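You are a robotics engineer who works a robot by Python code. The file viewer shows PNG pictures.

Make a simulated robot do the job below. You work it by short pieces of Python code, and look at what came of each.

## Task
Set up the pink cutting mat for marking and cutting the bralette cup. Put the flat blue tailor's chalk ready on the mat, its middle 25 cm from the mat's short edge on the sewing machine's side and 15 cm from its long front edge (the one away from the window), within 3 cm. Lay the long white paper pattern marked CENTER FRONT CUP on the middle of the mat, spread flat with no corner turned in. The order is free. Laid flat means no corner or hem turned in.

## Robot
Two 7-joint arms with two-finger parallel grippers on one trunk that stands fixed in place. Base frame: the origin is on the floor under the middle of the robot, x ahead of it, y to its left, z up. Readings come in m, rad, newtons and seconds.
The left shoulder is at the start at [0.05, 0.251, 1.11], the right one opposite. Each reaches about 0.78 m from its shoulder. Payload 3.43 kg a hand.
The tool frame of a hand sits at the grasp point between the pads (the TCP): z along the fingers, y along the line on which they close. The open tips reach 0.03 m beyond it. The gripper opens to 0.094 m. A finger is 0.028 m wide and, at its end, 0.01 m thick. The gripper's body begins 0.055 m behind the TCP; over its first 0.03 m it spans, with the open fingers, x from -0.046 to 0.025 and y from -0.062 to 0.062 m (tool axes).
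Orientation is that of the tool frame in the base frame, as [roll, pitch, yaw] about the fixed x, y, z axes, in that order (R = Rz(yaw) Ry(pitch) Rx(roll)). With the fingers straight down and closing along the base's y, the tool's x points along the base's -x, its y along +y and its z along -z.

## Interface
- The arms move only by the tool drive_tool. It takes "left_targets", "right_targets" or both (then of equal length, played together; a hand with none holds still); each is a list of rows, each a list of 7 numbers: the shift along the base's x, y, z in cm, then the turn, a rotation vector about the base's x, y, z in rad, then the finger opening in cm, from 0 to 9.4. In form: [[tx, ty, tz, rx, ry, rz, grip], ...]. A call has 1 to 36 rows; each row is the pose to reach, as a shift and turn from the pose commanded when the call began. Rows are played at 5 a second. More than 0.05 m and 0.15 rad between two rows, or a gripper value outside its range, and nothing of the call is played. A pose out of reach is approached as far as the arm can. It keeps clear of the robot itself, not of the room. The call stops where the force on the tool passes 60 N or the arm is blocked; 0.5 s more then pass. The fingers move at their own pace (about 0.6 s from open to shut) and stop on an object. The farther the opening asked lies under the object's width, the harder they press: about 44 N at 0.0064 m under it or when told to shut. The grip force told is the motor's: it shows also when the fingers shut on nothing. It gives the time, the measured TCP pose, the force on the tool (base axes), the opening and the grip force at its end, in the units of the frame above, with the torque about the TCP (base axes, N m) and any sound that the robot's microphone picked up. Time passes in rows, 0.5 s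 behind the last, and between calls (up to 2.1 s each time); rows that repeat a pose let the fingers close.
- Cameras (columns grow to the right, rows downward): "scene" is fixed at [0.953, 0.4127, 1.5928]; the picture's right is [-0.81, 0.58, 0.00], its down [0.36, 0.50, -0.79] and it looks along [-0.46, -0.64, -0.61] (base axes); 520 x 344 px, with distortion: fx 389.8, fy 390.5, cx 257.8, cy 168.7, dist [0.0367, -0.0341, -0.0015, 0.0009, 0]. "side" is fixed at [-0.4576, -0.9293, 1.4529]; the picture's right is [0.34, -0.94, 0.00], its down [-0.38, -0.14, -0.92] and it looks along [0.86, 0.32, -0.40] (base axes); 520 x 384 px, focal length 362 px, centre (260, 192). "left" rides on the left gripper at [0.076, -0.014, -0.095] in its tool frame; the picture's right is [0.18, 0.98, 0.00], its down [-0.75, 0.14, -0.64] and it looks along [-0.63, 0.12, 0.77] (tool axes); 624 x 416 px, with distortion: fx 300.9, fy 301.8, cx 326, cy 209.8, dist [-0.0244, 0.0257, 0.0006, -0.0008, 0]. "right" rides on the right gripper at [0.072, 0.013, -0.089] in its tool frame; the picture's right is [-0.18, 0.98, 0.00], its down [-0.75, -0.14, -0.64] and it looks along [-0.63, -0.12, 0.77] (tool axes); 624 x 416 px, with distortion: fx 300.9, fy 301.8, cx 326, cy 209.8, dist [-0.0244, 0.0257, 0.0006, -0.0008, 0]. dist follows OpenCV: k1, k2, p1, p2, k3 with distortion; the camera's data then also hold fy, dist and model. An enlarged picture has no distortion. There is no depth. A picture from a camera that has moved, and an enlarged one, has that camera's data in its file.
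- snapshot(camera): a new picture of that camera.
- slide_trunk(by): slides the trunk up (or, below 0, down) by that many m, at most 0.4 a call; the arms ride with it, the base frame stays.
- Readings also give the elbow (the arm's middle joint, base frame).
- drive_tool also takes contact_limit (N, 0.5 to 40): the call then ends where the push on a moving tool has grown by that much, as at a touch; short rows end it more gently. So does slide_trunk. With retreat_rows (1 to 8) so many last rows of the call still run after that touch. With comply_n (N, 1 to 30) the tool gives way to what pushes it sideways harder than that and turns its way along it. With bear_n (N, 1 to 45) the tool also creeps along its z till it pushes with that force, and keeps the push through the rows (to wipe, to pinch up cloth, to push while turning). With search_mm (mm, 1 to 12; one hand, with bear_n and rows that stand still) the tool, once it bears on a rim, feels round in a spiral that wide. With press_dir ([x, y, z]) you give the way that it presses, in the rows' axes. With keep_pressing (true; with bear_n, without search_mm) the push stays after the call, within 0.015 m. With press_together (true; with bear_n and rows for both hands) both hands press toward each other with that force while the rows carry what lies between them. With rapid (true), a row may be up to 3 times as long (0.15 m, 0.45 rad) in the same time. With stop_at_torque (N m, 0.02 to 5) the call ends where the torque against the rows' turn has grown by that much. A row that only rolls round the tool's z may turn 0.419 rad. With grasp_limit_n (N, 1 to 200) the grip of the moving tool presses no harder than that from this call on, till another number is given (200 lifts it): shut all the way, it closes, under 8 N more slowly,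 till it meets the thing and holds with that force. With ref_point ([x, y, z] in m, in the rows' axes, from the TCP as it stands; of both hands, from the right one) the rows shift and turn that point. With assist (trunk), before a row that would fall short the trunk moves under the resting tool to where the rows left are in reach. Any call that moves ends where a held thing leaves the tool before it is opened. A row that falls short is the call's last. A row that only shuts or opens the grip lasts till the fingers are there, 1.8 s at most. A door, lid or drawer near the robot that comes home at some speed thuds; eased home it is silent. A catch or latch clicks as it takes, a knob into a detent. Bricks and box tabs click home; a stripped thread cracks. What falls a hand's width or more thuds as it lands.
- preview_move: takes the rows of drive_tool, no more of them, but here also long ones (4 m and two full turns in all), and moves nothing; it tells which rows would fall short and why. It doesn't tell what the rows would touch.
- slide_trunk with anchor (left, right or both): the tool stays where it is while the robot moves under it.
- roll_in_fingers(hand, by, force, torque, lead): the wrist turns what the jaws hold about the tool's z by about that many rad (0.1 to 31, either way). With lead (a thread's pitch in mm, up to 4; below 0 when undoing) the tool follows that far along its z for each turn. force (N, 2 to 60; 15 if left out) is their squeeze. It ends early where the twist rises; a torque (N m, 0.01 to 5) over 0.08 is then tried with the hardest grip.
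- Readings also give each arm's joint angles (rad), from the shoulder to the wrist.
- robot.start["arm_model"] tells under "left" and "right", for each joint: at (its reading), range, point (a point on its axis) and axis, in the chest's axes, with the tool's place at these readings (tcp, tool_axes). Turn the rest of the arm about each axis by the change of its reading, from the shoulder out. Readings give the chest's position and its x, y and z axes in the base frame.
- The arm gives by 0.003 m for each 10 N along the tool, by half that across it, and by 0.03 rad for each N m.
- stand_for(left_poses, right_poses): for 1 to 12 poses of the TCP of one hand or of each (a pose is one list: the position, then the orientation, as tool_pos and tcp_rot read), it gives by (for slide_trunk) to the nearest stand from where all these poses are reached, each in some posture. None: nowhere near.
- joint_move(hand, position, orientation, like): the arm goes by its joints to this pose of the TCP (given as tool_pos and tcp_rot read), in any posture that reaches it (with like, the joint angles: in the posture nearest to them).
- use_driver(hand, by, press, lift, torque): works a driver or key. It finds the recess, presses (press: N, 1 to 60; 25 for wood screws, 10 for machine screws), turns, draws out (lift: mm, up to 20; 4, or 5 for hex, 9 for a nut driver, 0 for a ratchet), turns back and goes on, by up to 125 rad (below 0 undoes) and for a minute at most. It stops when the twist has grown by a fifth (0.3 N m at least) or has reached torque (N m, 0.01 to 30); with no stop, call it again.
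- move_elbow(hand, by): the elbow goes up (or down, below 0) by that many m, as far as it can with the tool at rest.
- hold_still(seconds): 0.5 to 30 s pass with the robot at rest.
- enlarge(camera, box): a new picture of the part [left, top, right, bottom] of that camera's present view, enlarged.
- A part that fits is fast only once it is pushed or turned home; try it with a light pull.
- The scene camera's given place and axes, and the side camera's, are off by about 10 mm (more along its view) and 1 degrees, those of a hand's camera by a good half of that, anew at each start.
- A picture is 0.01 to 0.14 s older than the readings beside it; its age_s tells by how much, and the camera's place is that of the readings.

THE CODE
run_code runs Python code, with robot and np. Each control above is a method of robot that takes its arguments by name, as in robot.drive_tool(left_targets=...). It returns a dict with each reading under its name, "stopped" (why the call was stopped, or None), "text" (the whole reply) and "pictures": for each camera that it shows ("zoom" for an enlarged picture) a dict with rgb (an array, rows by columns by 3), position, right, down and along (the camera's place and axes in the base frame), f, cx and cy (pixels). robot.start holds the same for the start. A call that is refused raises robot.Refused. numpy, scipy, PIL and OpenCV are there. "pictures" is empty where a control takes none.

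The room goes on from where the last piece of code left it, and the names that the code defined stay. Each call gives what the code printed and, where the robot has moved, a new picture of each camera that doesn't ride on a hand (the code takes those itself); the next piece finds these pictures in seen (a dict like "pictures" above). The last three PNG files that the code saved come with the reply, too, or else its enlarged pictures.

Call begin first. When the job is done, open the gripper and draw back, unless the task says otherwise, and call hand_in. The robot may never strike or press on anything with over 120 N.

Request:
begin()

```text
The code runs in /workdir/runs/start0.
clock: 0.0
left_tool_pos: [0.2787, -0.0235, 1.1924]
left_tcp_rot: [-3.141, 0.001, 3.141]
left_ft_force: [-0.4, -1.1, 0.7]
left_wrist_torque: [-0.02, 0.01, 0.0]
left_opening: 0.094
left_gripper_force: 0.2
left_joint angles: [2.21, 0.061, -1.299, 1.534, -0.916, 1.847, -1.484]
left_elbow: [0.2899, 0.2538, 1.293]
right_tool_pos: [0.2589, -0.3099, 1.0902]
right_tcp_rot: [3.141, -0.002, -3.141]
right_ft_force: [0.0, 0.1, 0.4]
right_wrist_torque: [0.0, 0.0, 0.01]
right_opening: 0.0941
right_gripper_force: 0.1
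right_joint angles: [0.185, 2.157, 0.307, 2.302, -0.812, 1.522, -2.391]
right_elbow: [0.0397, -0.4964, 1.2787]
trunk travel left (down, up): [-0.325, 0.107]
chest position: [0.0012, 0.0001, 1.11]
chest axes: [[1.0, 0.0002, 0.0], [-0.0002, 1.0, 0.0], [0.0, 0.0, 1.0]]
at 0 s; pictures: scene, side
```

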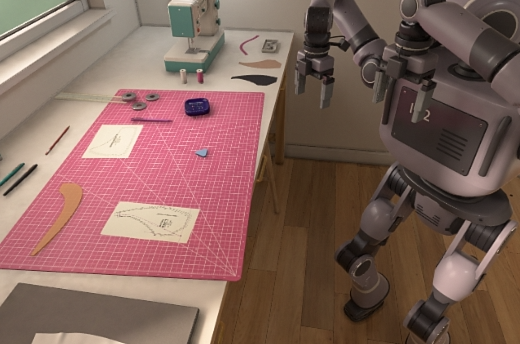

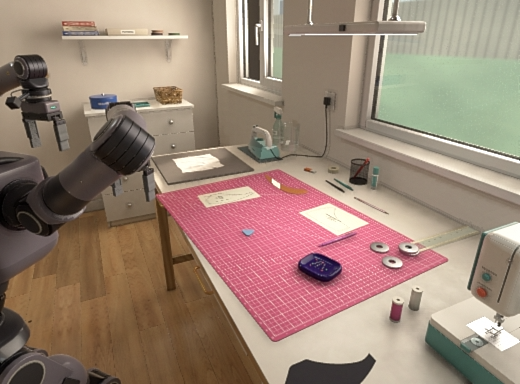

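```python
from PIL import Image
import cv2
print(robot.start.keys())
print({k:v for k,v in robot.start['pictures']['scene'].items() if k!='rgb'})
print({k:v for k,v in robot.start['pictures']['side'].items() if k!='rgb'})
print(robot.start['arm_model'])
def save(p,name):
    Image.fromarray(np.asarray(p['rgb']).astype(np.uint8)).save(name)
r=robot.enlarge(camera='scene',box=[0,70,300,290]); save(r['pictures']['zoom'],'a.png'); print(r['text']); zs0=r['pictures']['zoom']
r=robot.enlarge(camera='scene',box=[90,185,210,255]); save(r['pictures']['zoom'],'b.png'); zs1=r['pictures']['zoom']
r=robot.enlarge(camera='side',box=[140,150,460,350]); save(r['pictures']['zoom'],'c.png'); zd0=r['pictures']['zoom']
print({k:v for k,v in zs0.items() if k!='rgb'},zs0['rgb'].shape)
```

```text
dict_keys(['stopped', 'text', 'clock', 'left_tool_pos', 'left_tcp_rot', 'left_ft_force', 'left_wrist_torque', 'left_opening', 'left_gripper_force', 'left_joint angles', 'left_elbow', 'right_tool_pos', 'right_tcp_rot', 'right_ft_force', 'right_wrist_torque', 'right_opening', 'right_gripper_force', 'right_joint angles', 'right_elbow', 'trunk travel left (down, up)', 'chest position', 'chest axes', 'pictures', 'arm_model'])
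{'position': array([0.953 , 0.4127, 1.5928]), 'right': array([-0.8113,  0.5846,  0.    ]), 'down': array([ 0.3569,  0.4954, -0.792 ]), 'along': array([-0.463 , -0.6425, -0.6106]), 'f': 389.8, 'cx': 257.8, 'cy': 168.7, 'fy': 390.5, 'dist': array([ 0.0367, -0.0341, -0.0015,  0.0009,  0.    ]), 'model': 'radial', 'age_s': 0.088}
{'position': array([-0.4576, -0.9293,  1.4529]), 'right': array([ 0.3446, -0.9387,  0.    ]), 'down': array([-0.3754, -0.1378, -0.9166]), 'along': array([ 0.8604,  0.3159, -0.3998]), 'f': 362.3, 'cx': 260.0, 'cy': 192.0, 'age_s': 0.102}
{'left': {'at': [2.20994, 0.06074, -1.2987, 1.53345, -0.9163, 1.84708, -1.48388], 'range': [[-1.15192, 2.96706], [-0.40143, 2.56563], [-2.56563, 2.56563], [0.03491, 2.51327], [-2.86234, 2.86234], [-2.00713, 2.00713], [-3.00197, 3.00197]], 'point': [[0.05, 0.1867, 0.0], [0.05, 0.2511, 0.0], [0.1215, 0.2566, 0.0532], [0.2861, 0.25, 0.1822], [0.2946, 0.1636, 0.219], [0.2782, -0.0241, 0.2724], [0.2782, -0.0241, 0.2174]], 'axis': [[0.0, -1.0, 0.0], [-0.5965, 0.0, 0.8026], [-0.8011, -0.0607, -0.5954], [0.5877, -0.2683, -0.7633], [0.0834, 0.9585, -0.2726], [0.9962, -0.0867, -0.0001], [0.0001, -0.0001, 1.0]], 'slides': [False, False, False, False, False, False, False], 'tcp': [0.2782, -0.0241, 0.0824], 'tool_axes': [[-1.0, 0.0, 0.0001], [0.0, 1.0, 0.0001], [-0.0001, 0.0001, -1.0]]}, 'right': {'at': [0.18448, 2.15688, 0.30753, 2.30139, -0.81228, 1.52263, -2.39197], 'range': [[-1.15192, 2.96706], [-0.40143, 2.56563], [-2.56563, 2.56563], [0.03491, 2.51327], [-2.86234, 2.86234], [-2.00713, 2.00713], [-3.00197, 3.00197]], 'point': [[0.05, -0.1867, 0.0], [0.05, -0.2511, 0.0], [0.0409, -0.3255, 0.0485], [0.0376, -0.4957, 0.1703], [0.1154, -0.4432, 0.1796], [0.2585, -0.3099, 0.1702], [0.2585, -0.3099, 0.1152]], 'axis': [[0.0, -1.0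, 0.0], [-0.983, 0.0, -0.1834], [-0.1014, -0.8331, 0.5437], [-0.4432, 0.5271, 0.725], [0.731, 0.6807, -0.048], [-0.6815, 0.7318, 0.0], [0.0001, 0.0, -1.0]], 'slides': [False, False, False, False, False, False, False], 'tcp': [0.2586, -0.3099, -0.0198], 'tool_axes': [[-1.0, -0.0001, -0.0001], [-0.0001, 1.0, 0.0], [0.0001, 0.0, -1.0]]}}
1.58 times; it has an f, cx and cy of its own
{'position': array([0.953 , 0.4127, 1.5928]), 'right': array([-0.8113,  0.5846,  0.    ]), 'down': array([ 0.3569,  0.4954, -0.792 ]), 'along': array([-0.463 , -0.6425, -0.6106]), 'f': 617.3, 'cx': 416.4, 'cy': 155.3, 'age_s': 0.088} (347, 520, 3)
at 0 s; pictures: a.png, b.png, c.png
```

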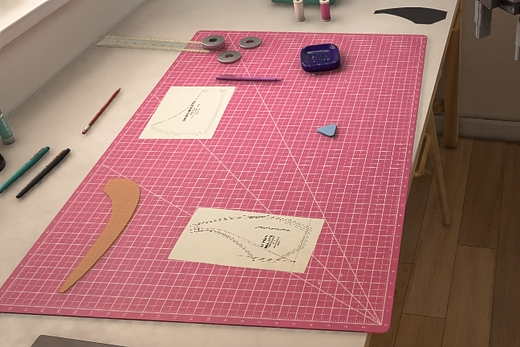

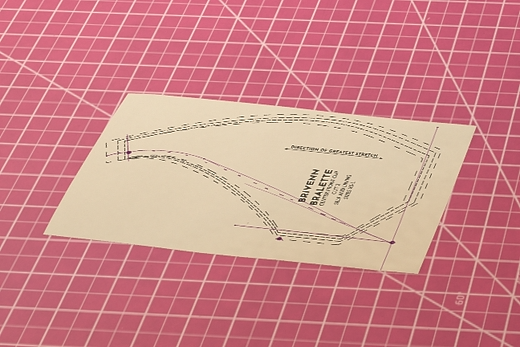

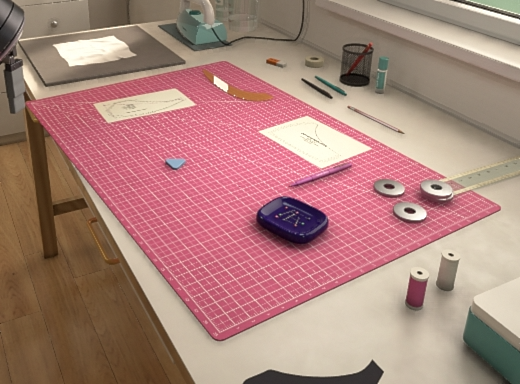

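```python
r=robot.enlarge(camera='scene',box=[140,205,195,245]); p=r['pictures']['zoom']; Image.fromarray(p['rgb']).rotate(-80,expand=True,resample=Image.BICUBIC).resize((800,1000)).save('a.png')
r=robot.enlarge(camera='scene',box=[75,110,160,170]); save(r['pictures']['zoom'],'b.png')
r=robot.enlarge(camera='scene',box=[175,132,230,172]); save(r['pictures']['zoom'],'c.png')
```

```text
at 0 s; pictures: a.png, b.png, c.png
```

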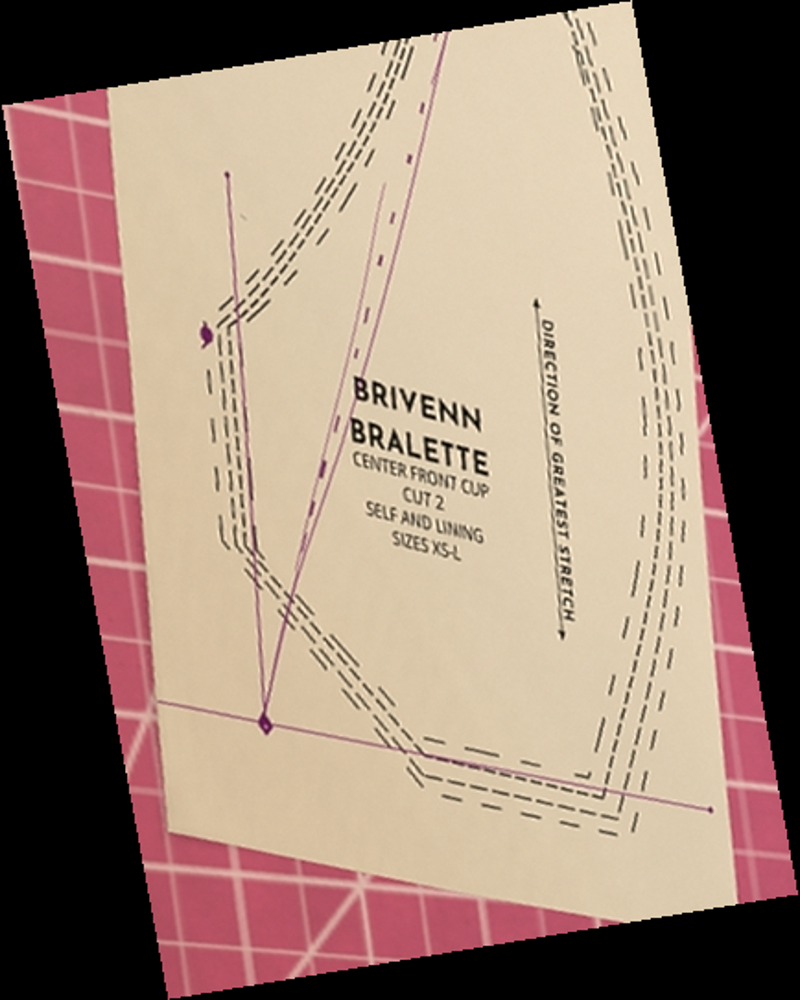

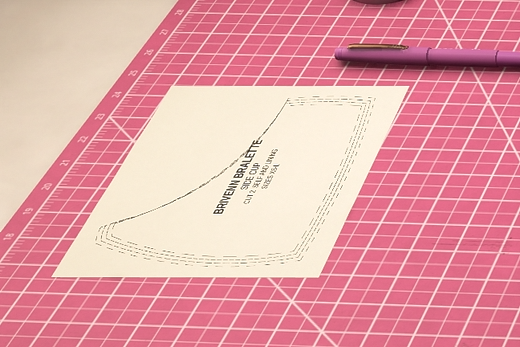

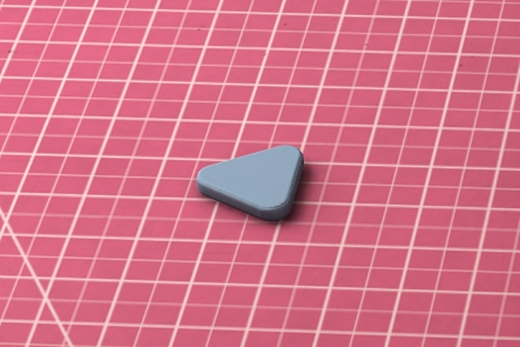

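```python
def ray(p,u,v):
    fy=p.get('fy',p['f'])
    if 'dist' in p and p['dist'] is not None:
        K=np.array([[p['f'],0,p['cx']],[0,fy,p['cy']],[0,0,1.]])
        x,y=cv2.undistortPoints(np.array([[[u,v]]],float),K,np.array(p['dist'],float))[0,0]
    else:
        x,y=(u-p['cx'])/p['f'],(v-p['cy'])/fy
    d=np.array(p['right'])*x+np.array(p['down'])*y+np.array(p['along'])
    return np.array(p['position']),d/np.linalg.norm(d)
def onz(p,u,v,z):
    o,d=ray(p,u,v); return o+d*(z-o[2])/d[2]
def tri(*obs):
    A=np.zeros((3,3));b=np.zeros(3);rs=[]
    for p,u,v in obs:
        o,d=ray(p,u,v);M=np.eye(3)-np.outer(d,d);A+=M;b+=M@o;rs.append((o,M))
    x=np.linalg.solve(A,b); return x,[np.linalg.norm(M@(x-o)) for o,M in rs]
def proj(p,X):
    X=np.atleast_2d(X)-np.array(p['position'])
    c=np.stack([X@p['right'],X@p['down'],X@p['along']],1)
    fy=p.get('fy',p['f'])
    K=np.array([[p['f'],0,p['cx']],[0,fy,p['cy']],[0,0,1.]])
    d=np.array(p['dist'],float) if 'dist' in p else np.zeros(5)
    return cv2.projectPoints(c.reshape(-1,1,3),np.zeros(3),np.zeros(3),K,d)[0][:,0]
def ortho(p,z,x0,x1,y0,y1,res=0.001):
    # picture up = +x, left = +y
    xs=np.arange(x1,x0,-res);ys=np.arange(y1,y0,-res)
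    Y,X=np.meshgrid(ys,xs)
    P=np.stack([X.ravel(),Y.ravel(),np.full(X.size,z)],1)-np.array(p['position'])
    a=P@p['along'];x=P@p['right']/a;y=P@p['down']/a
    r2=x*x+y*y
    if 'dist' in p:
        k1,k2,p1,p2,k3=p['dist'];s=1+k1*r2+k2*r2*r2
        x,y=x*s+2*p1*x*y+p2*(r2+2*x*x),y*s+p1*(r2+2*y*y)+2*p2*x*y
    u=x*p['f']+p['cx'];v=y*p.get('fy',p['f'])+p['cy']
    u[(a<=0)|(r2>2.5)]=-99
    return cv2.remap(np.asarray(p['rgb']),u.reshape(X.shape).astype(np.float32),v.reshape(X.shape).astype(np.float32),cv2.INTER_CUBIC)
np.set_printoptions(precision=4,suppress=True)
S0=robot.start['pictures']['scene'];D0=robot.start['pictures']['side']
for n,a,b in [('chalk',(328,130),(176,163)),('front-left corner',(391,333),(25,101)),('front-right corner',(455,34),(217,343)),('back-right',(200,30),(502,208)),
  ('paper fr',(325,219),(101,124)),('paper br',(199,208),(196,106)),('paper bl',(168,258),(177,89)),('paper fl',(305,273),(93,103))]:
    print(n,tri((zs0,*a),(zd0,*b)))
```

```text
chalk (array([ 0.4952, -0.5369,  0.8596]), [np.float64(0.002240833238551154), np.float64(0.002240833238550886)])
front-left corner (array([ 0.6665, -0.055 ,  0.8507]), [np.float64(0.004769962089398529), np.float64(0.004769962089398511)])
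front-right corner (array([ 0.0385, -0.7416,  0.8757]), [np.float64(0.03645700457717068), np.float64(0.0364570045771708)])
back-right (array([ 0.5443, -1.1345,  0.8606]), [np.float64(0.0019742301881637953), np.float64(0.0019742301881639484)])
paper fr (array([ 0.6235, -0.3053,  0.8532]), [np.float64(0.005822084714256865), np.float64(0.0058220847142563875)])
paper br (array([ 0.7925, -0.4722,  0.8494]), [np.float64(0.00098975168501728), np.float64(0.0009897516850174545)])
paper bl (array([ 0.8767, -0.3869,  0.8489]), [np.float64(0.0021251870234586107), np.float64(0.0021251870234586605)])
paper fl (array([ 0.7127, -0.2257,  0.8522]), [np.float64(0.0028587303038455068), np.float64(0.002858730303845417)])
at 0 s; pictures: none, as the robot has not moved
```

```python
a=ortho(zs0,0.855,0.0,1.2,-1.3,0.1,0.0015)
b=ortho(zd0,0.855,0.0,1.2,-1.3,0.1,0.0015)
def grid(im,x1,y1,res,step=0.1):
    im=im.copy()
    for x in np.arange(np.floor(x1/step)*step,x1-im.shape[0]*res,-step):
        r=int(round((x1-x)/res));cv2.line(im,(0,r),(im.shape[1],r),(0,255,255),1);cv2.putText(im,'%.2f'%x,(2,r-2),0,0.4,(0,255,0),1)
    for y in np.arange(np.floor(y1/step)*step,y1-im.shape[1]*res,-step):
        c=int(round((y1-y)/res));cv2.line(im,(c,0),(c,im.shape[0]),(0,255,255),1);cv2.putText(im,'%.2f'%y,(c+2,12),0,0.4,(0,255,0),1)
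    return im
Image.fromarray(grid(a,1.2,0.1,0.0015)).save('a.png');Image.fromarray(grid(b,1.2,0.1,0.0015)).save('b.png')
print(tri((zs0,420,34),(zd0,217,343)))
```

```text
(array([ 0.0887, -0.7633,  0.8624]), [np.float64(0.004816546336290739), np.float64(0.004816546336290958)])
at 0 s; pictures: a.png, b.png
```

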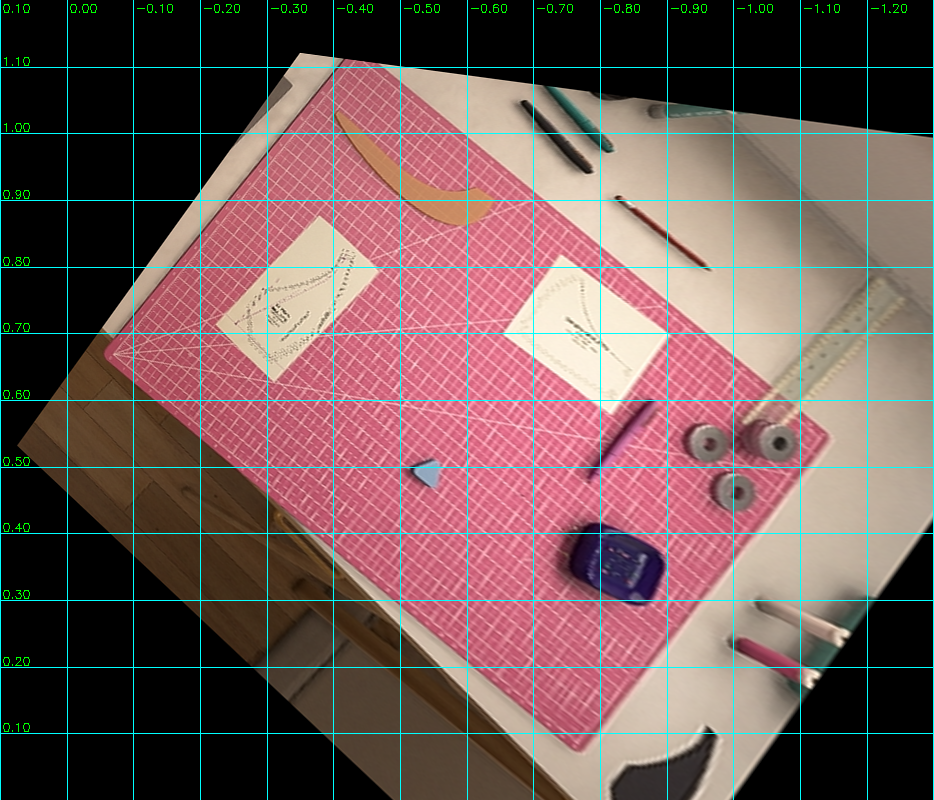

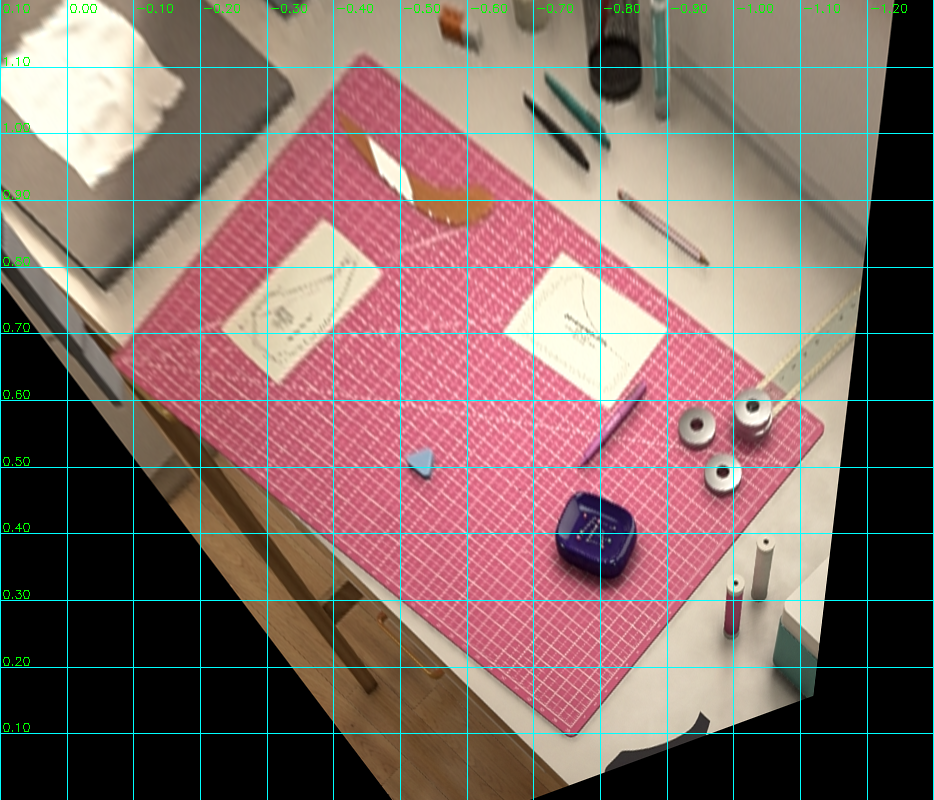

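```python
from scipy.spatial.transform import Rotation as Rot, Slerp
st=dict(robot.start)
def upd(r):
    global st
    for k,v in r.items():
        if k not in('pictures',): st[k]=v
    return r
def pose(h='right'):
    return np.array(st[h+'_tool_pos'],float),Rot.from_euler('xyz',st[h+'_tcp_rot'])
RD=Rot.from_matrix(np.diag([-1.,1,-1]))
def ori(yaw,tilt=0,spin=0):
    # heading yaw (deg); fingers tilted outward along the heading by tilt; spin about the tool z
    return Rot.from_euler('z',yaw,degrees=True)*Rot.from_euler('y',-tilt,degrees=True)*RD*Rot.from_euler('z',spin,degrees=True)
def rows_to(wps,h='right',step=0.03,astep=0.12):
    p0,R0=pose(h);rows=[];pc,Rc=p0,R0
    for p,R,g in wps:
        p=np.array(p,float)
        n=max(1,int(np.ceil(max(np.linalg.norm(p-pc)/step,(R*Rc.inv()).magnitude()/astep))))
        sl=Slerp([0,1],Rot.concatenate([Rc,R]))
        for i in range(1,n+1):
            t=i/n
            rows.append([float(x) for x in list((pc+(p-pc)*t-p0)*100)+list((sl(t)*R0.inv()).as_rotvec())+[g]])
        pc,Rc=p,R
    return rows
def show(r,h='right'):
    print('stop:',r.get('stopped'),'| pos',np.array(r[h+'_tool_pos']),'rot',r[h+'_tcp_rot'],'F',r[h+'_ft_force'],'open',r[h+'_opening'],'gf',r[h+'_gripper_force'],'elbow',r[h+'_elbow'],'chest',r.get('chest position'))
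def go(wps,h='right',step=0.03,astep=0.12,verbose=False,**kw):
    rows=rows_to(wps,h,step,astep)
    r=upd(robot.drive_tool(**{h+'_targets':rows},**kw))
    if verbose: print(r['text'])
    else: show(r,h)
    return r
def prev(wps,h='right',step=0.1,astep=0.4):
    r=robot.preview_move(**{h+'_targets':rows_to(wps,h,step,astep)});print(r['text']);return r
def snap(c='right',name=None):
    p=robot.snapshot(camera=c)['pictures'][c]
    if name: save(p,name)
    return p
p=snap('right','a.png')
prev([([0.38,-0.45,1.05],ori(-39),9.4)])
r=go([([0.38,-0.45,1.05],ori(-39),9.4)],verbose=True)
W1=snap('right','b.png')
print({k:v for k,v in W1.items() if k!='rgb'})
```

```text
every row is in reach
clock: 1.9
left_tool_pos: [0.2787, -0.0236, 1.1924]
left_tcp_rot: [-3.141, 0.001, 3.141]
left_ft_force: [-0.9, 0.6, 0.7]
left_wrist_torque: [0.02, -0.04, 0.01]
left_opening: 0.094
left_gripper_force: 0.1
left_joint angles: [2.21, 0.061, -1.299, 1.534, -0.916, 1.847, -1.484]
left_elbow: [0.2899, 0.2538, 1.293]
right_tool_pos: [0.3815, -0.4515, 1.0485]
right_tcp_rot: [-3.136, -0.001, 2.46]
right_ft_force: [1.2, -0.1, 0.1]
right_wrist_torque: [-0.01, 0.03, 0.01]
right_opening: 0.0941
right_gripper_force: 0.1
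right_joint angles: [-0.171, 2.173, 0.126, 1.742, -0.997, 1.412, -2.243]
right_elbow: [0.0988, -0.4947, 1.2769]
right joints allow a turn about the tool's z of: [5.411, -0.873]
trunk travel left (down, up): [-0.325, 0.107]
chest position: [0.0011, 0.0001, 1.1102]
chest axes: [[1.0, 0.0, 0.0001], [0.0, 1.0, 0.0001], [-0.0001, -0.0001, 1.0]]
{'position': array([ 0.3338, -0.3939,  1.1381]), 'right': array([ 0.763 ,  0.6464, -0.006 ]), 'down': array([ 0.498 , -0.5818,  0.6432]), 'along': array([ 0.4121, -0.4937, -0.7657]), 'f': 300.9, 'cx': 326.0, 'cy': 209.8, 'fy': 301.8, 'dist': array([-0.0244,  0.0257,  0.0006, -0.0008,  0.    ]), 'model': 'radial', 'age_s': 0.042}
at 2 s; pictures: scene, side, a.png, b.png
```

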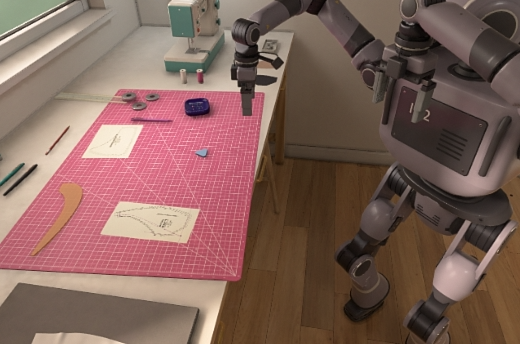

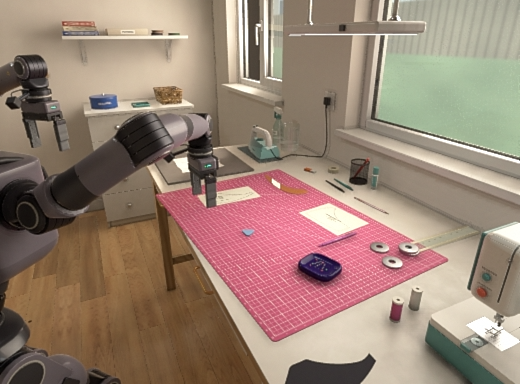

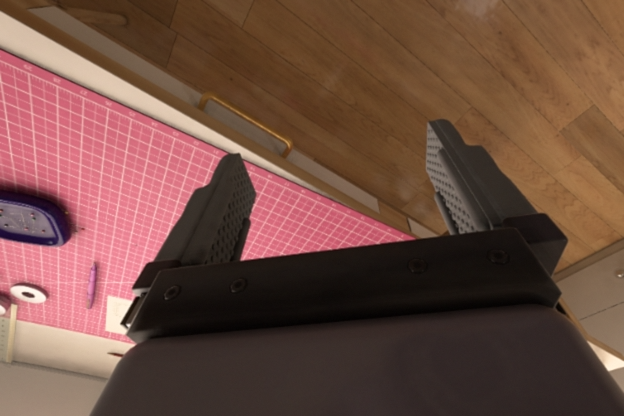

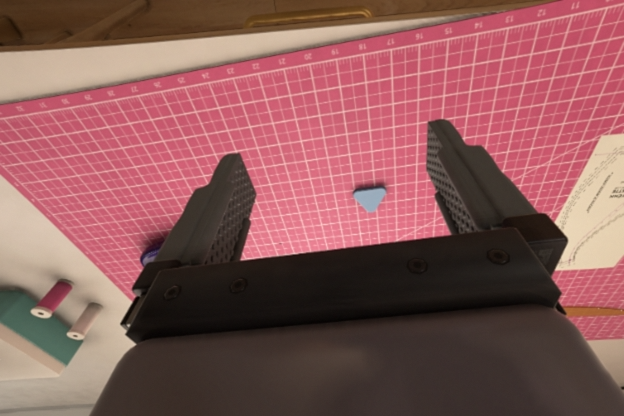

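```python
z1=robot.enlarge(camera='right',box=[325,168,415,228])['pictures']['zoom'];save(z1,'a.png')
Image.fromarray(grid(ortho(W1,0.855,0.05,0.85,-0.9,-0.1,0.001),0.85,-0.1,0.001)).save('b.png')
print(tri((W1,370,197),(zs0,328,130),(zd0,176,163)))
print(onz(W1,370,197,0.863))
```

```text
(array([ 0.5029, -0.5296,  0.8607]), [np.float64(0.008051598158828542), np.float64(0.0065458264751887705), np.float64(0.007260793105029283)])
[ 0.508  -0.5236  0.863 ]
at 2 s; pictures: a.png, b.png
```

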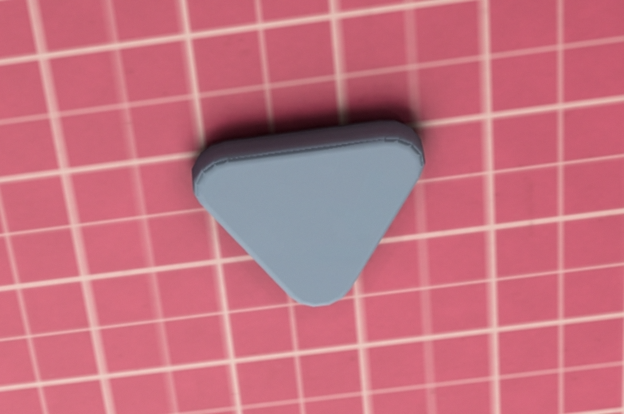

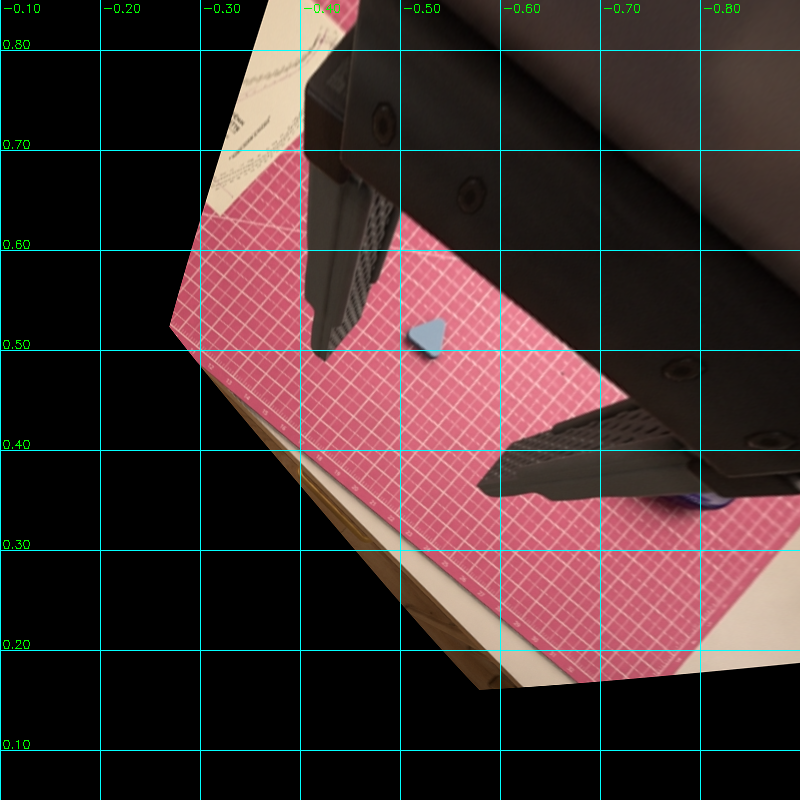

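```python
r=go([([0.49,-0.50,0.96],ori(-70),7.0)])
W2=snap('right','a.png')
def blue(p):
    im=np.asarray(p['rgb']).astype(int)
    m=((im[...,2]>im[...,0]+12)&(im[...,1]>im[...,0]+4)&(im[...,2]>110)&(im[...,2]>im[...,1])).astype(np.uint8)
    n,l,s,c=cv2.connectedComponentsWithStats(m)
    i=1+np.argmax(s[1:,4]);return (l==i).astype(np.uint8),c[i],s[i]
m1,c1,s1=blue(z1);m2,c2,s2=blue(W2)
print(c1,s1,c2,s2)
print(tri((z1,*c1),(W2,*c2)))
for z in (0.855,0.86,0.865,0.87): print(z,onz(z1,*c1,z),onz(W2,*c2,z))
Image.fromarray(grid(ortho(W2,0.863,0.42,0.58,-0.6,-0.44,0.00025),0.58,-0.44,0.00025,0.02)).save('b.png')
```

```text
stop: None | pos [ 0.4872 -0.5     0.9611] rot [3.136, 0.003, 1.923] F [-0.5, 0.3, -0.4] open 0.0699 gf 0.1 elbow [0.2159, -0.4647, 1.2387] chest [0.001, 0.0002, 1.1102]
[311.7775 210.3426] [  195   139   228   166 23121] [358.4973 152.4627] [ 332  129   45   44 1275]
(array([ 0.5174, -0.5317,  0.8514]), [np.float64(0.0010343219918791799), np.float64(0.0010343219918793065)])
0.855 [ 0.5147 -0.5289  0.855 ] [ 0.5168 -0.531   0.855 ]
0.86 [ 0.5115 -0.5265  0.86  ] [ 0.5157 -0.5283  0.86  ]
0.865 [ 0.5083 -0.5241  0.865 ] [ 0.5146 -0.5257  0.865 ]
0.87 [ 0.5051 -0.5217  0.87  ] [ 0.5135 -0.523   0.87  ]
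at 3 s; pictures: scene, side, a.png, b.png
```

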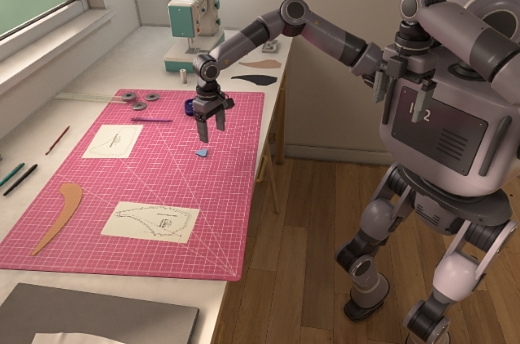

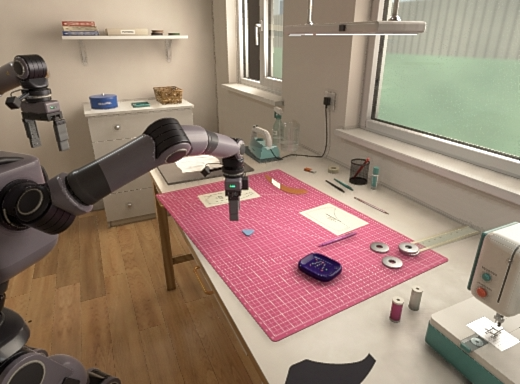

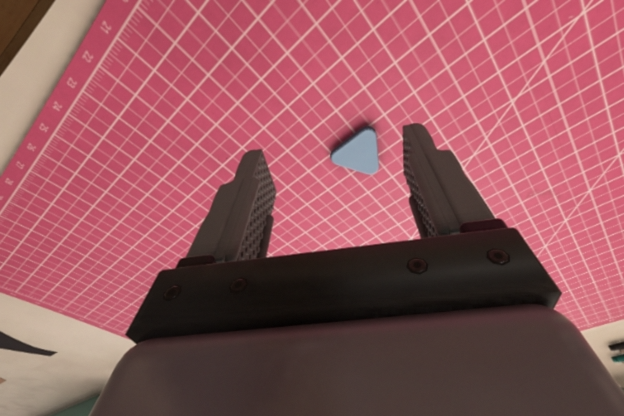

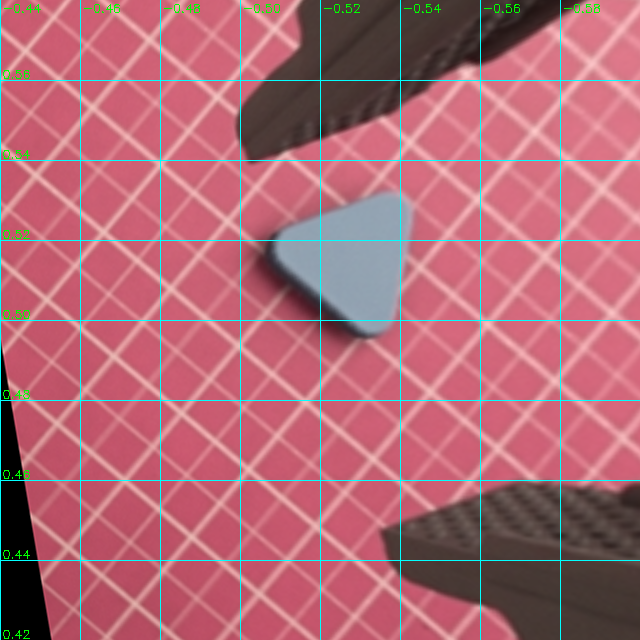

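```python
r=go([([0.514,-0.532,0.915],ori(-70),7.0),([0.514,-0.532,0.915],ori(-70),7.0)])
W3=snap('right','a.png')
m3,c3,s3=blue(W3);print(tri((z1,*c1),(W2,*c2),(W3,*c3)),tri((W2,*c2),(W3,*c3)))
r=go([([0.514,-0.532,0.866],ori(-70),7.0)],step=0.002,contact_limit=3,verbose=True)
W4=snap('right','b.png')
```

```text
stop: None | pos [ 0.5147 -0.5298  0.9148] rot [3.14, 0.0, 1.922] F [-1.1, -0.7, 0.4] open 0.0699 gf 0.1 elbow [0.2494, -0.4552, 1.1928] chest [0.001, 0.0002, 1.1102]
(array([ 0.519 , -0.533 ,  0.8485]), [np.float64(0.0009537109210135835), np.float64(0.001503359201001693), np.float64(0.0008272388533586238)]) (array([ 0.5203, -0.5377,  0.8405]), [np.float64(0.0010049025578912204), np.float64(0.0010049025578911452)])
clock: 8.8
left_tool_pos: [0.2786, -0.0235, 1.1925]
left_tcp_rot: [-3.141, 0.001, 3.141]
left_ft_force: [0.3, -0.3, 0.1]
left_wrist_torque: [-0.01, 0.0, 0.02]
left_opening: 0.094
left_gripper_force: 0.0
left_joint angles: [2.211, 0.059, -1.297, 1.529, -0.915, 1.85, -1.485]
left_elbow: [0.2867, 0.25, 1.2893]
right_tool_pos: [0.5138, -0.533, 0.8833]
right_tcp_rot: [3.142, 0.0, 1.92]
right_ft_force: [0.0, -0.2, 0.6]
right_wrist_torque: [0.02, -0.01, 0.0]
right_opening: 0.0699
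right_gripper_force: 0.0
right_joint angles: [-1.154, 2.381, 0.344, 0.906, -0.682, 1.136, -2.18]
right_elbow: [0.258, -0.4506, 1.1797]
right joints allow a turn about the tool's z of: [5.236, -0.873]
trunk travel left (down, up): [-0.325, 0.106]
chest position: [-0.0002, 0.0002, 1.1076]
chest axes: [[1.0, 0.0, 0.0], [0.0, 1.0, -0.0001], [0.0, 0.0001, 1.0]]
stopped in row 18 (right hand): the force on the tool changed by as much as was asked; the commanded pose now lies on the row's line, as far along as the tool got
at 9 s; pictures: scene, side, a.png, b.png
```

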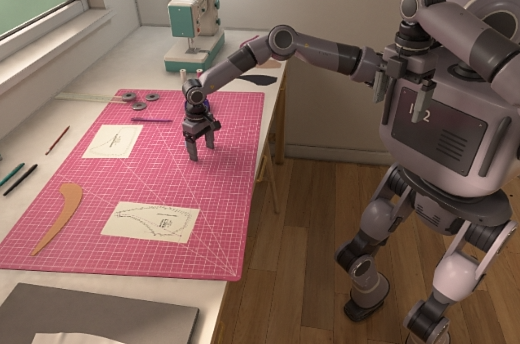

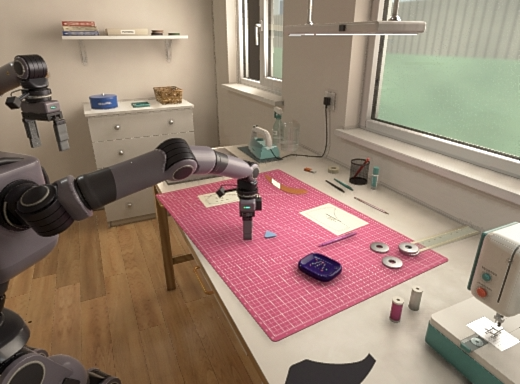

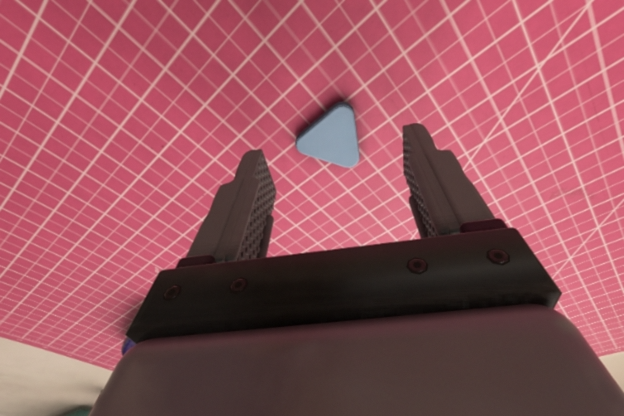

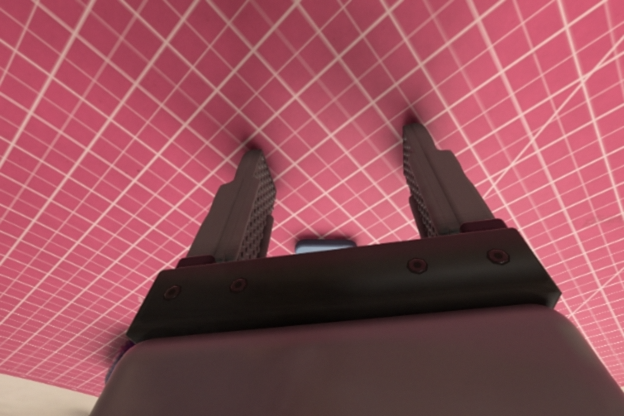

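```python
z=robot.enlarge(camera='side',box=[220,190,320,265])['pictures']['zoom'];save(z,'a.png')
r=go([([0.514,-0.533,0.92],ori(-70),7.0),([0.50,-0.535,0.97],ori(-70),7.0),([0.50,-0.535,0.97],ori(-70),7.0)],verbose=True)
W5=snap('right','b.png')
m5,c5,s5=blue(W5);print(c5,s5,onz(W5,*c5,0.86),onz(W3,*c3,0.86))
Image.fromarray(grid(ortho(W5,0.86,0.42,0.62,-0.68,-0.48,0.0003),0.62,-0.48,0.0003,0.02)).save('c.png')
```

```text
clock: 10.2
left_tool_pos: [0.2789, -0.0237, 1.1923]
left_tcp_rot: [-3.141, 0.001, 3.141]
left_ft_force: [-0.3, 0.3, -0.1]
left_wrist_torque: [-0.02, 0.05, 0.01]
left_opening: 0.094
left_gripper_force: 0.0
left_joint angles: [2.211, 0.059, -1.297, 1.529, -0.915, 1.85, -1.485]
left_elbow: [0.2867, 0.25, 1.2893]
right_tool_pos: [0.5008, -0.5349, 0.9697]
right_tcp_rot: [-3.141, 0.001, 1.917]
right_ft_force: [0.1, 0.3, 0.7]
right_wrist_torque: [0.04, -0.01, 0.02]
right_opening: 0.0699
right_gripper_force: 0.1
right_joint angles: [-0.901, 2.36, 0.286, 0.986, -0.731, 1.285, -2.152]
right_elbow: [0.2299, -0.4564, 1.2258]
right joints allow a turn about the tool's z of: [5.236, -0.873]
trunk travel left (down, up): [-0.325, 0.106]
chest position: [-0.0001, -0.0, 1.1076]
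chest axes: [[1.0, 0.0, -0.0002], [0.0, 1.0, 0.0001], [0.0002, -0.0001, 1.0]]
[341.9609 183.6862] [321 172  44  32 921] [ 0.5243 -0.5966  0.86  ] [ 0.5186 -0.5271  0.86  ]
at 10 s; pictures: scene, side, a.png, b.png, c.png
```

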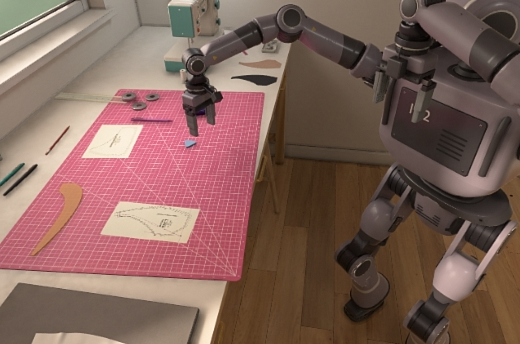

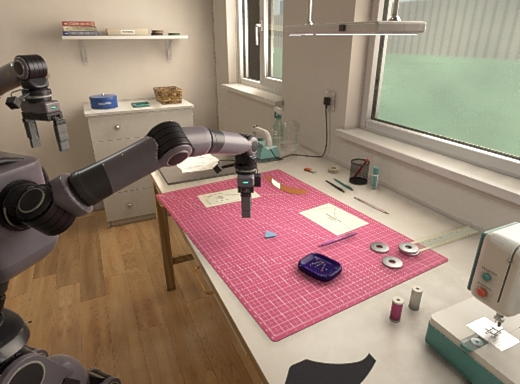

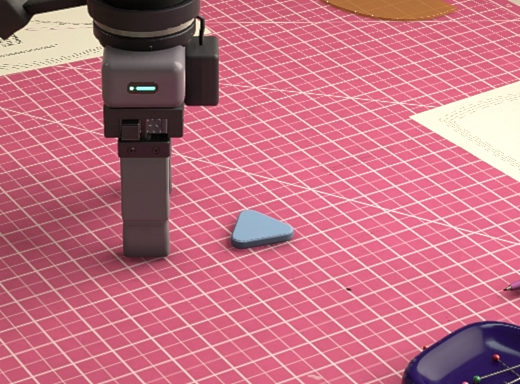

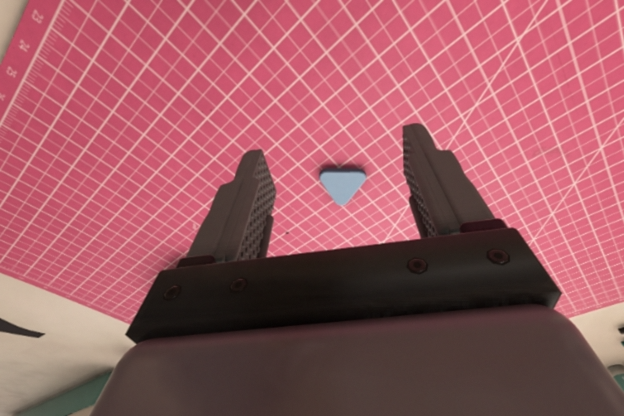

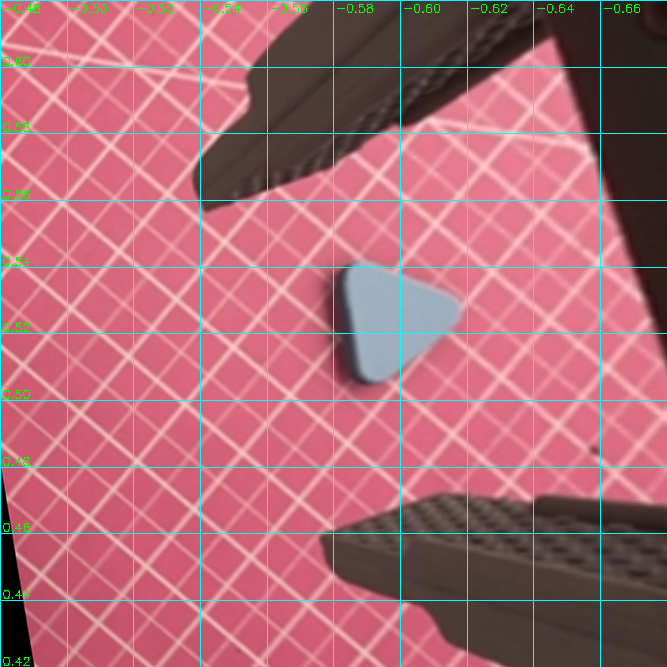

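```python
for t in (0,4,8):
    print(t,end=': ');prev([([0.522,-0.598,0.92],ori(-52,t),7),([0.522,-0.598,0.884],ori(-52,t),7)])
print(st['right_joint angles'])
```

```text
0: right hand would fall short: row 1, 2 (row 1: joint 1 at its end (1 is at the shoulder); short by 0.025 m and 0.087 rad; another posture of the arm reaches the last pose; with assist the robot looks for a place from which the rows are in reach)
4: right hand would fall short: row 1, 2 (row 1: joint 1 at its end (1 is at the shoulder); short by 0.009 m and 0.035 rad; another posture of the arm reaches the last pose; with assist the robot looks for a place from which the rows are in reach)
8: right hand would fall short: row 2 (row 2: joint 1 at its end (1 is at the shoulder); short by 0.015 m and 0.0 rad; another posture of the arm reaches the last pose; with assist the robot looks for a place from which the rows are in reach)
[-0.901, 2.36, 0.286, 0.986, -0.731, 1.285, -2.152]
at 10 s; pictures: scene, side
```

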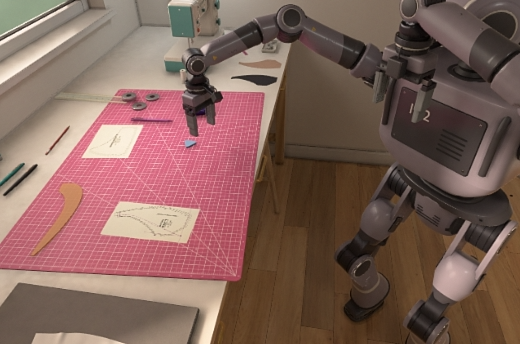

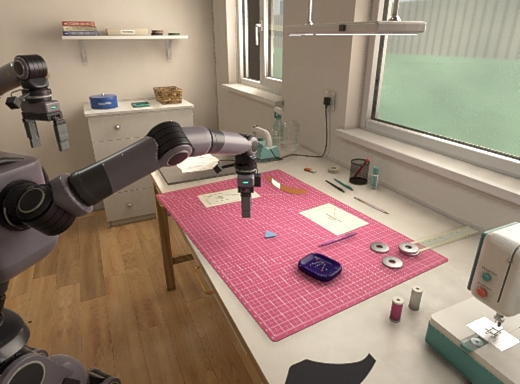

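```python
from scipy.optimize import least_squares
AM=robot.start['arm_model']['right']
lo,hi=np.array(AM['range']).T
def fk(q,chest=None):
    chest=np.array(st['chest position']) if chest is None else np.array(chest)
    R=np.eye(3);t=np.zeros(3);pts=[]
    for i in range(7):
        a=np.array(AM['axis'][i]);a=a/np.linalg.norm(a);p=np.array(AM['point'][i])
        pts.append(R@p+t+chest)
        Ri=Rot.from_rotvec(a*(q[i]-AM['at'][i])).as_matrix()
        t=R@(p-Ri@p)+t;R=R@Ri
    return R@np.array(AM['tcp'])+t+chest,Rot.from_matrix(R@np.array(AM['tool_axes']).T),np.array(pts)
p,R,pts=fk(st['right_joint angles']);print(p,R.as_euler('xyz'),pts[3])
def ik(p,R,q0,chest=None,w=0.003,qref=None):
    qref=q0 if qref is None else qref
    def f(q):
        pp,RR,_=fk(q,chest)
        return np.r_[pp-p,0.2*(RR*R.inv()).as_rotvec(),w*(q-qref)]
    s=least_squares(f,np.clip(q0,lo+0.06,hi-0.06),bounds=(lo+0.05,hi-0.05))
    return s.x,np.linalg.norm(s.fun[:6])
rng=np.random.default_rng(0)
for k in range(16):
    q,e=ik(np.array([0.522,-0.598,0.884]),ori(-52,3),rng.uniform(lo,hi),w=0.001)
    if e<0.004: print(q.round(2),round(e,4),fk(q)[2][3])
```

```text
[ 0.5006 -0.5347  0.9695] [3.1409 0.0005 1.9187] [ 0.2305 -0.4567  1.2262]
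[ 1.73  0.8  -2.43  0.5   2.27 -1.29  0.48] 0.0 [ 0.2655 -0.4564  1.1267]
[ 1.74  0.49  2.47  0.5  -2.54 -1.25  0.14] 0.0001 [ 0.3063 -0.401   1.1351]
[ 1.53  0.38  1.68  0.5  -1.64 -1.44  0.02] 0.0001 [ 0.3184 -0.3804  1.0947]
[ 1.6   0.4   1.92  0.5  -1.91 -1.37  0.04] 0.0 [ 0.3171 -0.3838  1.1092]
[ 1.24  0.52  0.53  0.5   2.78  1.7  -2.95] 0.0001 [ 0.2952 -0.4071  1.0405]
[ 1.35  0.85 -1.06  0.5  -1.97  1.56 -2.63] 0.0 [ 0.2566 -0.4631  1.0711]
[ 1.35  0.42  1.05  0.5  -0.94 -1.61  0.07] 0.0 [ 0.3106 -0.3876  1.0587]
[ 1.2   0.68 -0.14  0.5   0.35 -1.7   0.37] 0.0 [ 0.2733 -0.4372  1.0408]
[ 1.24  0.52  0.53  0.5   2.78  1.7  -2.95] 0.0 [ 0.2951 -0.4072  1.0404]
[ 1.21  0.74 -0.37  0.5   0.58 -1.68  0.42] 0.0 [ 0.267  -0.4463  1.0463]
at 10 s; pictures: none, as the robot has not moved
```

```python
r=go([([0.36,-0.46,1.03],ori(-52),7.0)]*2)
print(r['right_joint angles'])
r=upd(robot.move_elbow(hand='right',by=-0.15));print(r['text'])
for t in (0,4,8):
    print(t,end=': ');prev([([0.522,-0.598,0.92],ori(-52,t),7),([0.522,-0.598,0.884],ori(-52,t),7)])
```

```text
stop: None | pos [ 0.3625 -0.4584  1.0292] rot [3.14, -0.001, 2.231] F [0.6, -0.2, -1.2] open 0.0699 gf 0.1 elbow [0.0811, -0.5002, 1.275] chest [0.0008, -0.0, 1.1108]
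[-0.066, 2.159, -0.023, 1.826, -1.014, 1.344, -2.026]
clock: 14.2
left_tool_pos: [0.2786, -0.0237, 1.1924]
left_tcp_rot: [-3.141, 0.001, 3.141]
left_ft_force: [0.2, -0.2, -1.0]
left_wrist_torque: [0.0, 0.02, -0.02]
left_opening: 0.094
left_gripper_force: 0.1
left_joint angles: [2.215, 0.059, -1.295, 1.525, -0.913, 1.854, -1.487]
left_elbow: [0.2854, 0.2481, 1.2903]
right_tool_pos: [0.3625, -0.4587, 1.0294]
right_tcp_rot: [-3.141, -0.003, 2.23]
right_ft_force: [-0.4, 0.3, 0.3]
right_wrist_torque: [0.0, 0.01, 0.0]
right_opening: 0.0699
right_gripper_force: 0.0
right_joint angles: [-0.981, 1.698, 1.304, 1.817, -1.417, 1.862, -1.841]
right_elbow: [0.1017, -0.545, 1.1342]
trunk travel left (down, up): [-0.325, 0.106]
chest position: [0.0001, 0.0001, 1.1063]
chest axes: [[1.0, 0.0, 0.0], [0.0, 1.0, 0.0], [0.0, 0.0, 1.0]]
0: right hand would fall short: row 3, 4 (row 3: joint 1 at its end (1 is at the shoulder); short by 0.017 m and 0.0 rad; another posture of the arm reaches the last pose; with assist the robot looks for a place from which the rows are in reach)
4: right hand would fall short: row 3, 4 (row 3: joint 1 at its end (1 is at the shoulder); short by 0.005 m and 0.0 rad; another posture of the arm reaches the last pose; with assist the robot looks for a place from which the rows are in reach)
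8: right hand would fall short: row 4 (row 4: joint 1 at its end (1 is at the shoulder); short by 0.008 m and 0.0 rad; another posture of the arm reaches the last pose; with assist the robot looks for a place from which the rows are in reach)
at 14 s; pictures: scene, side
```

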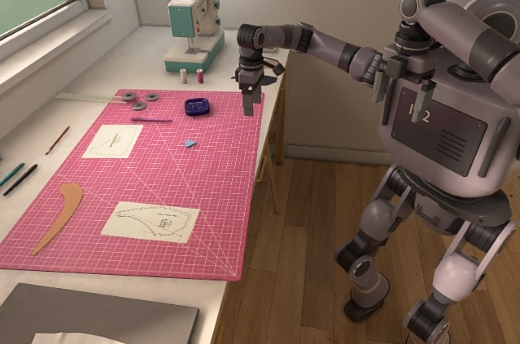

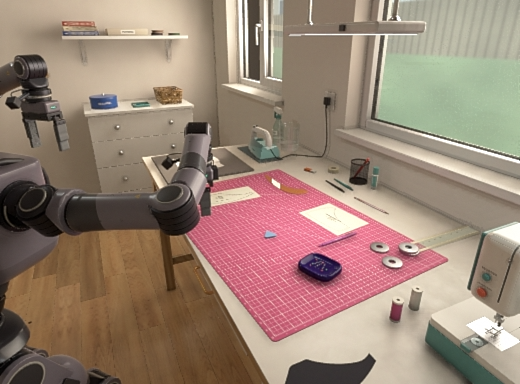

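```python
q0=np.array(st['right_joint angles'])
pt=np.array([0.36,-0.46,1.05]);Rt=ori(-52)
q1,e=ik(pt,Rt,np.array([1.6,1.35,-1.4,1.8,-1.4,1.8,-1.85]));print(q1,e,fk(q1)[2][3])
for t in np.linspace(0,1,9):
    p,R,pts=fk(q0+(q1-q0)*t);print(round(t,2),p,R.as_matrix()[:,2],pts[3])
```

```text
[ 1.9264  1.4323 -1.5136  1.7937 -1.4245  1.9571 -1.8425] 0.00014311472411407847 [ 0.1068 -0.543   1.1286]
0.0 [ 0.3623 -0.4584  1.029 ] [-0.0014  0.0016 -1.    ] [ 0.1003 -0.5438  1.1336]
0.12 [ 0.3506 -0.4758  1.0342] [ 0.001  -0.0074 -1.    ] [ 0.0851 -0.5458  1.1356]
0.25 [ 0.3407 -0.4873  1.0337] [ 0.0023  0.0072 -1.    ] [ 0.0734 -0.5474  1.1306]
0.38 [ 0.3354 -0.4915  1.0295] [ 0.0032  0.0354 -0.9994] [ 0.0679 -0.5484  1.1215]
0.5 [ 0.3357 -0.4887  1.025 ] [ 0.003   0.0648 -0.9979] [ 0.0695 -0.5486  1.112 ]
0.62 [ 0.3408 -0.4809  1.0233] [ 0.0013  0.0828 -0.9966] [ 0.0773 -0.5481  1.106 ]
0.75 [ 0.3484 -0.4711  1.0265] [-0.001   0.08   -0.9968] [ 0.0886 -0.5468  1.1062]
0.88 [ 0.3557 -0.463   1.0356] [-0.0018  0.0519 -0.9986] [ 0.0998 -0.545   1.1139]
1.0 [ 0.36   -0.46    1.0499] [ 0.0005  0.0002 -1.    ] [ 0.1068 -0.543   1.1286]
at 14 s; pictures: none, as the robot has not moved
```

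```python
r=upd(robot.joint_move(hand='right',position=[float(x) for x in pt],orientation=[float(x) for x in Rt.as_euler('xyz')],like=[float(x) for x in q1]));show(r);print(r['right_joint angles'])
for t in (0,4,8):
    print(t,end=': ');prev([([0.522,-0.598,0.92],ori(-52,t),7),([0.522,-0.598,0.884],ori(-52,t),7)])
```

```text
stop: None | pos [ 0.3598 -0.4596  1.05  ] rot [3.138, -0.005, 2.23] F [0.7, -0.4, 0.2] open 0.0699 gf 0.1 elbow [0.1017, -0.5438, 1.1309] chest [0.0001, 0.0001, 1.1064]
[-1.169, 1.707, 1.576, 1.791, -1.415, 1.948, -1.843]
0: right hand would fall short: row 3, 4 (row 3: joint 1 at its end (1 is at the shoulder); short by 0.018 m and 0.0 rad; another posture of the arm reaches the last pose; with assist the robot looks for a place from which the rows are in reach)
4: right hand would fall short: row 3, 4 (row 3: joint 1 at its end (1 is at the shoulder); short by 0.007 m and 0.0 rad; another posture of the arm reaches the last pose; with assist the robot looks for a place from which the rows are in reach)
8: right hand would fall short: row 4 (row 4: joint 1 at its end (1 is at the shoulder); short by 0.017 m and 0.0 rad; another posture of the arm reaches the last pose; with assist the robot looks for a place from which the rows are in reach)
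at 20 s; pictures: scene, side
```

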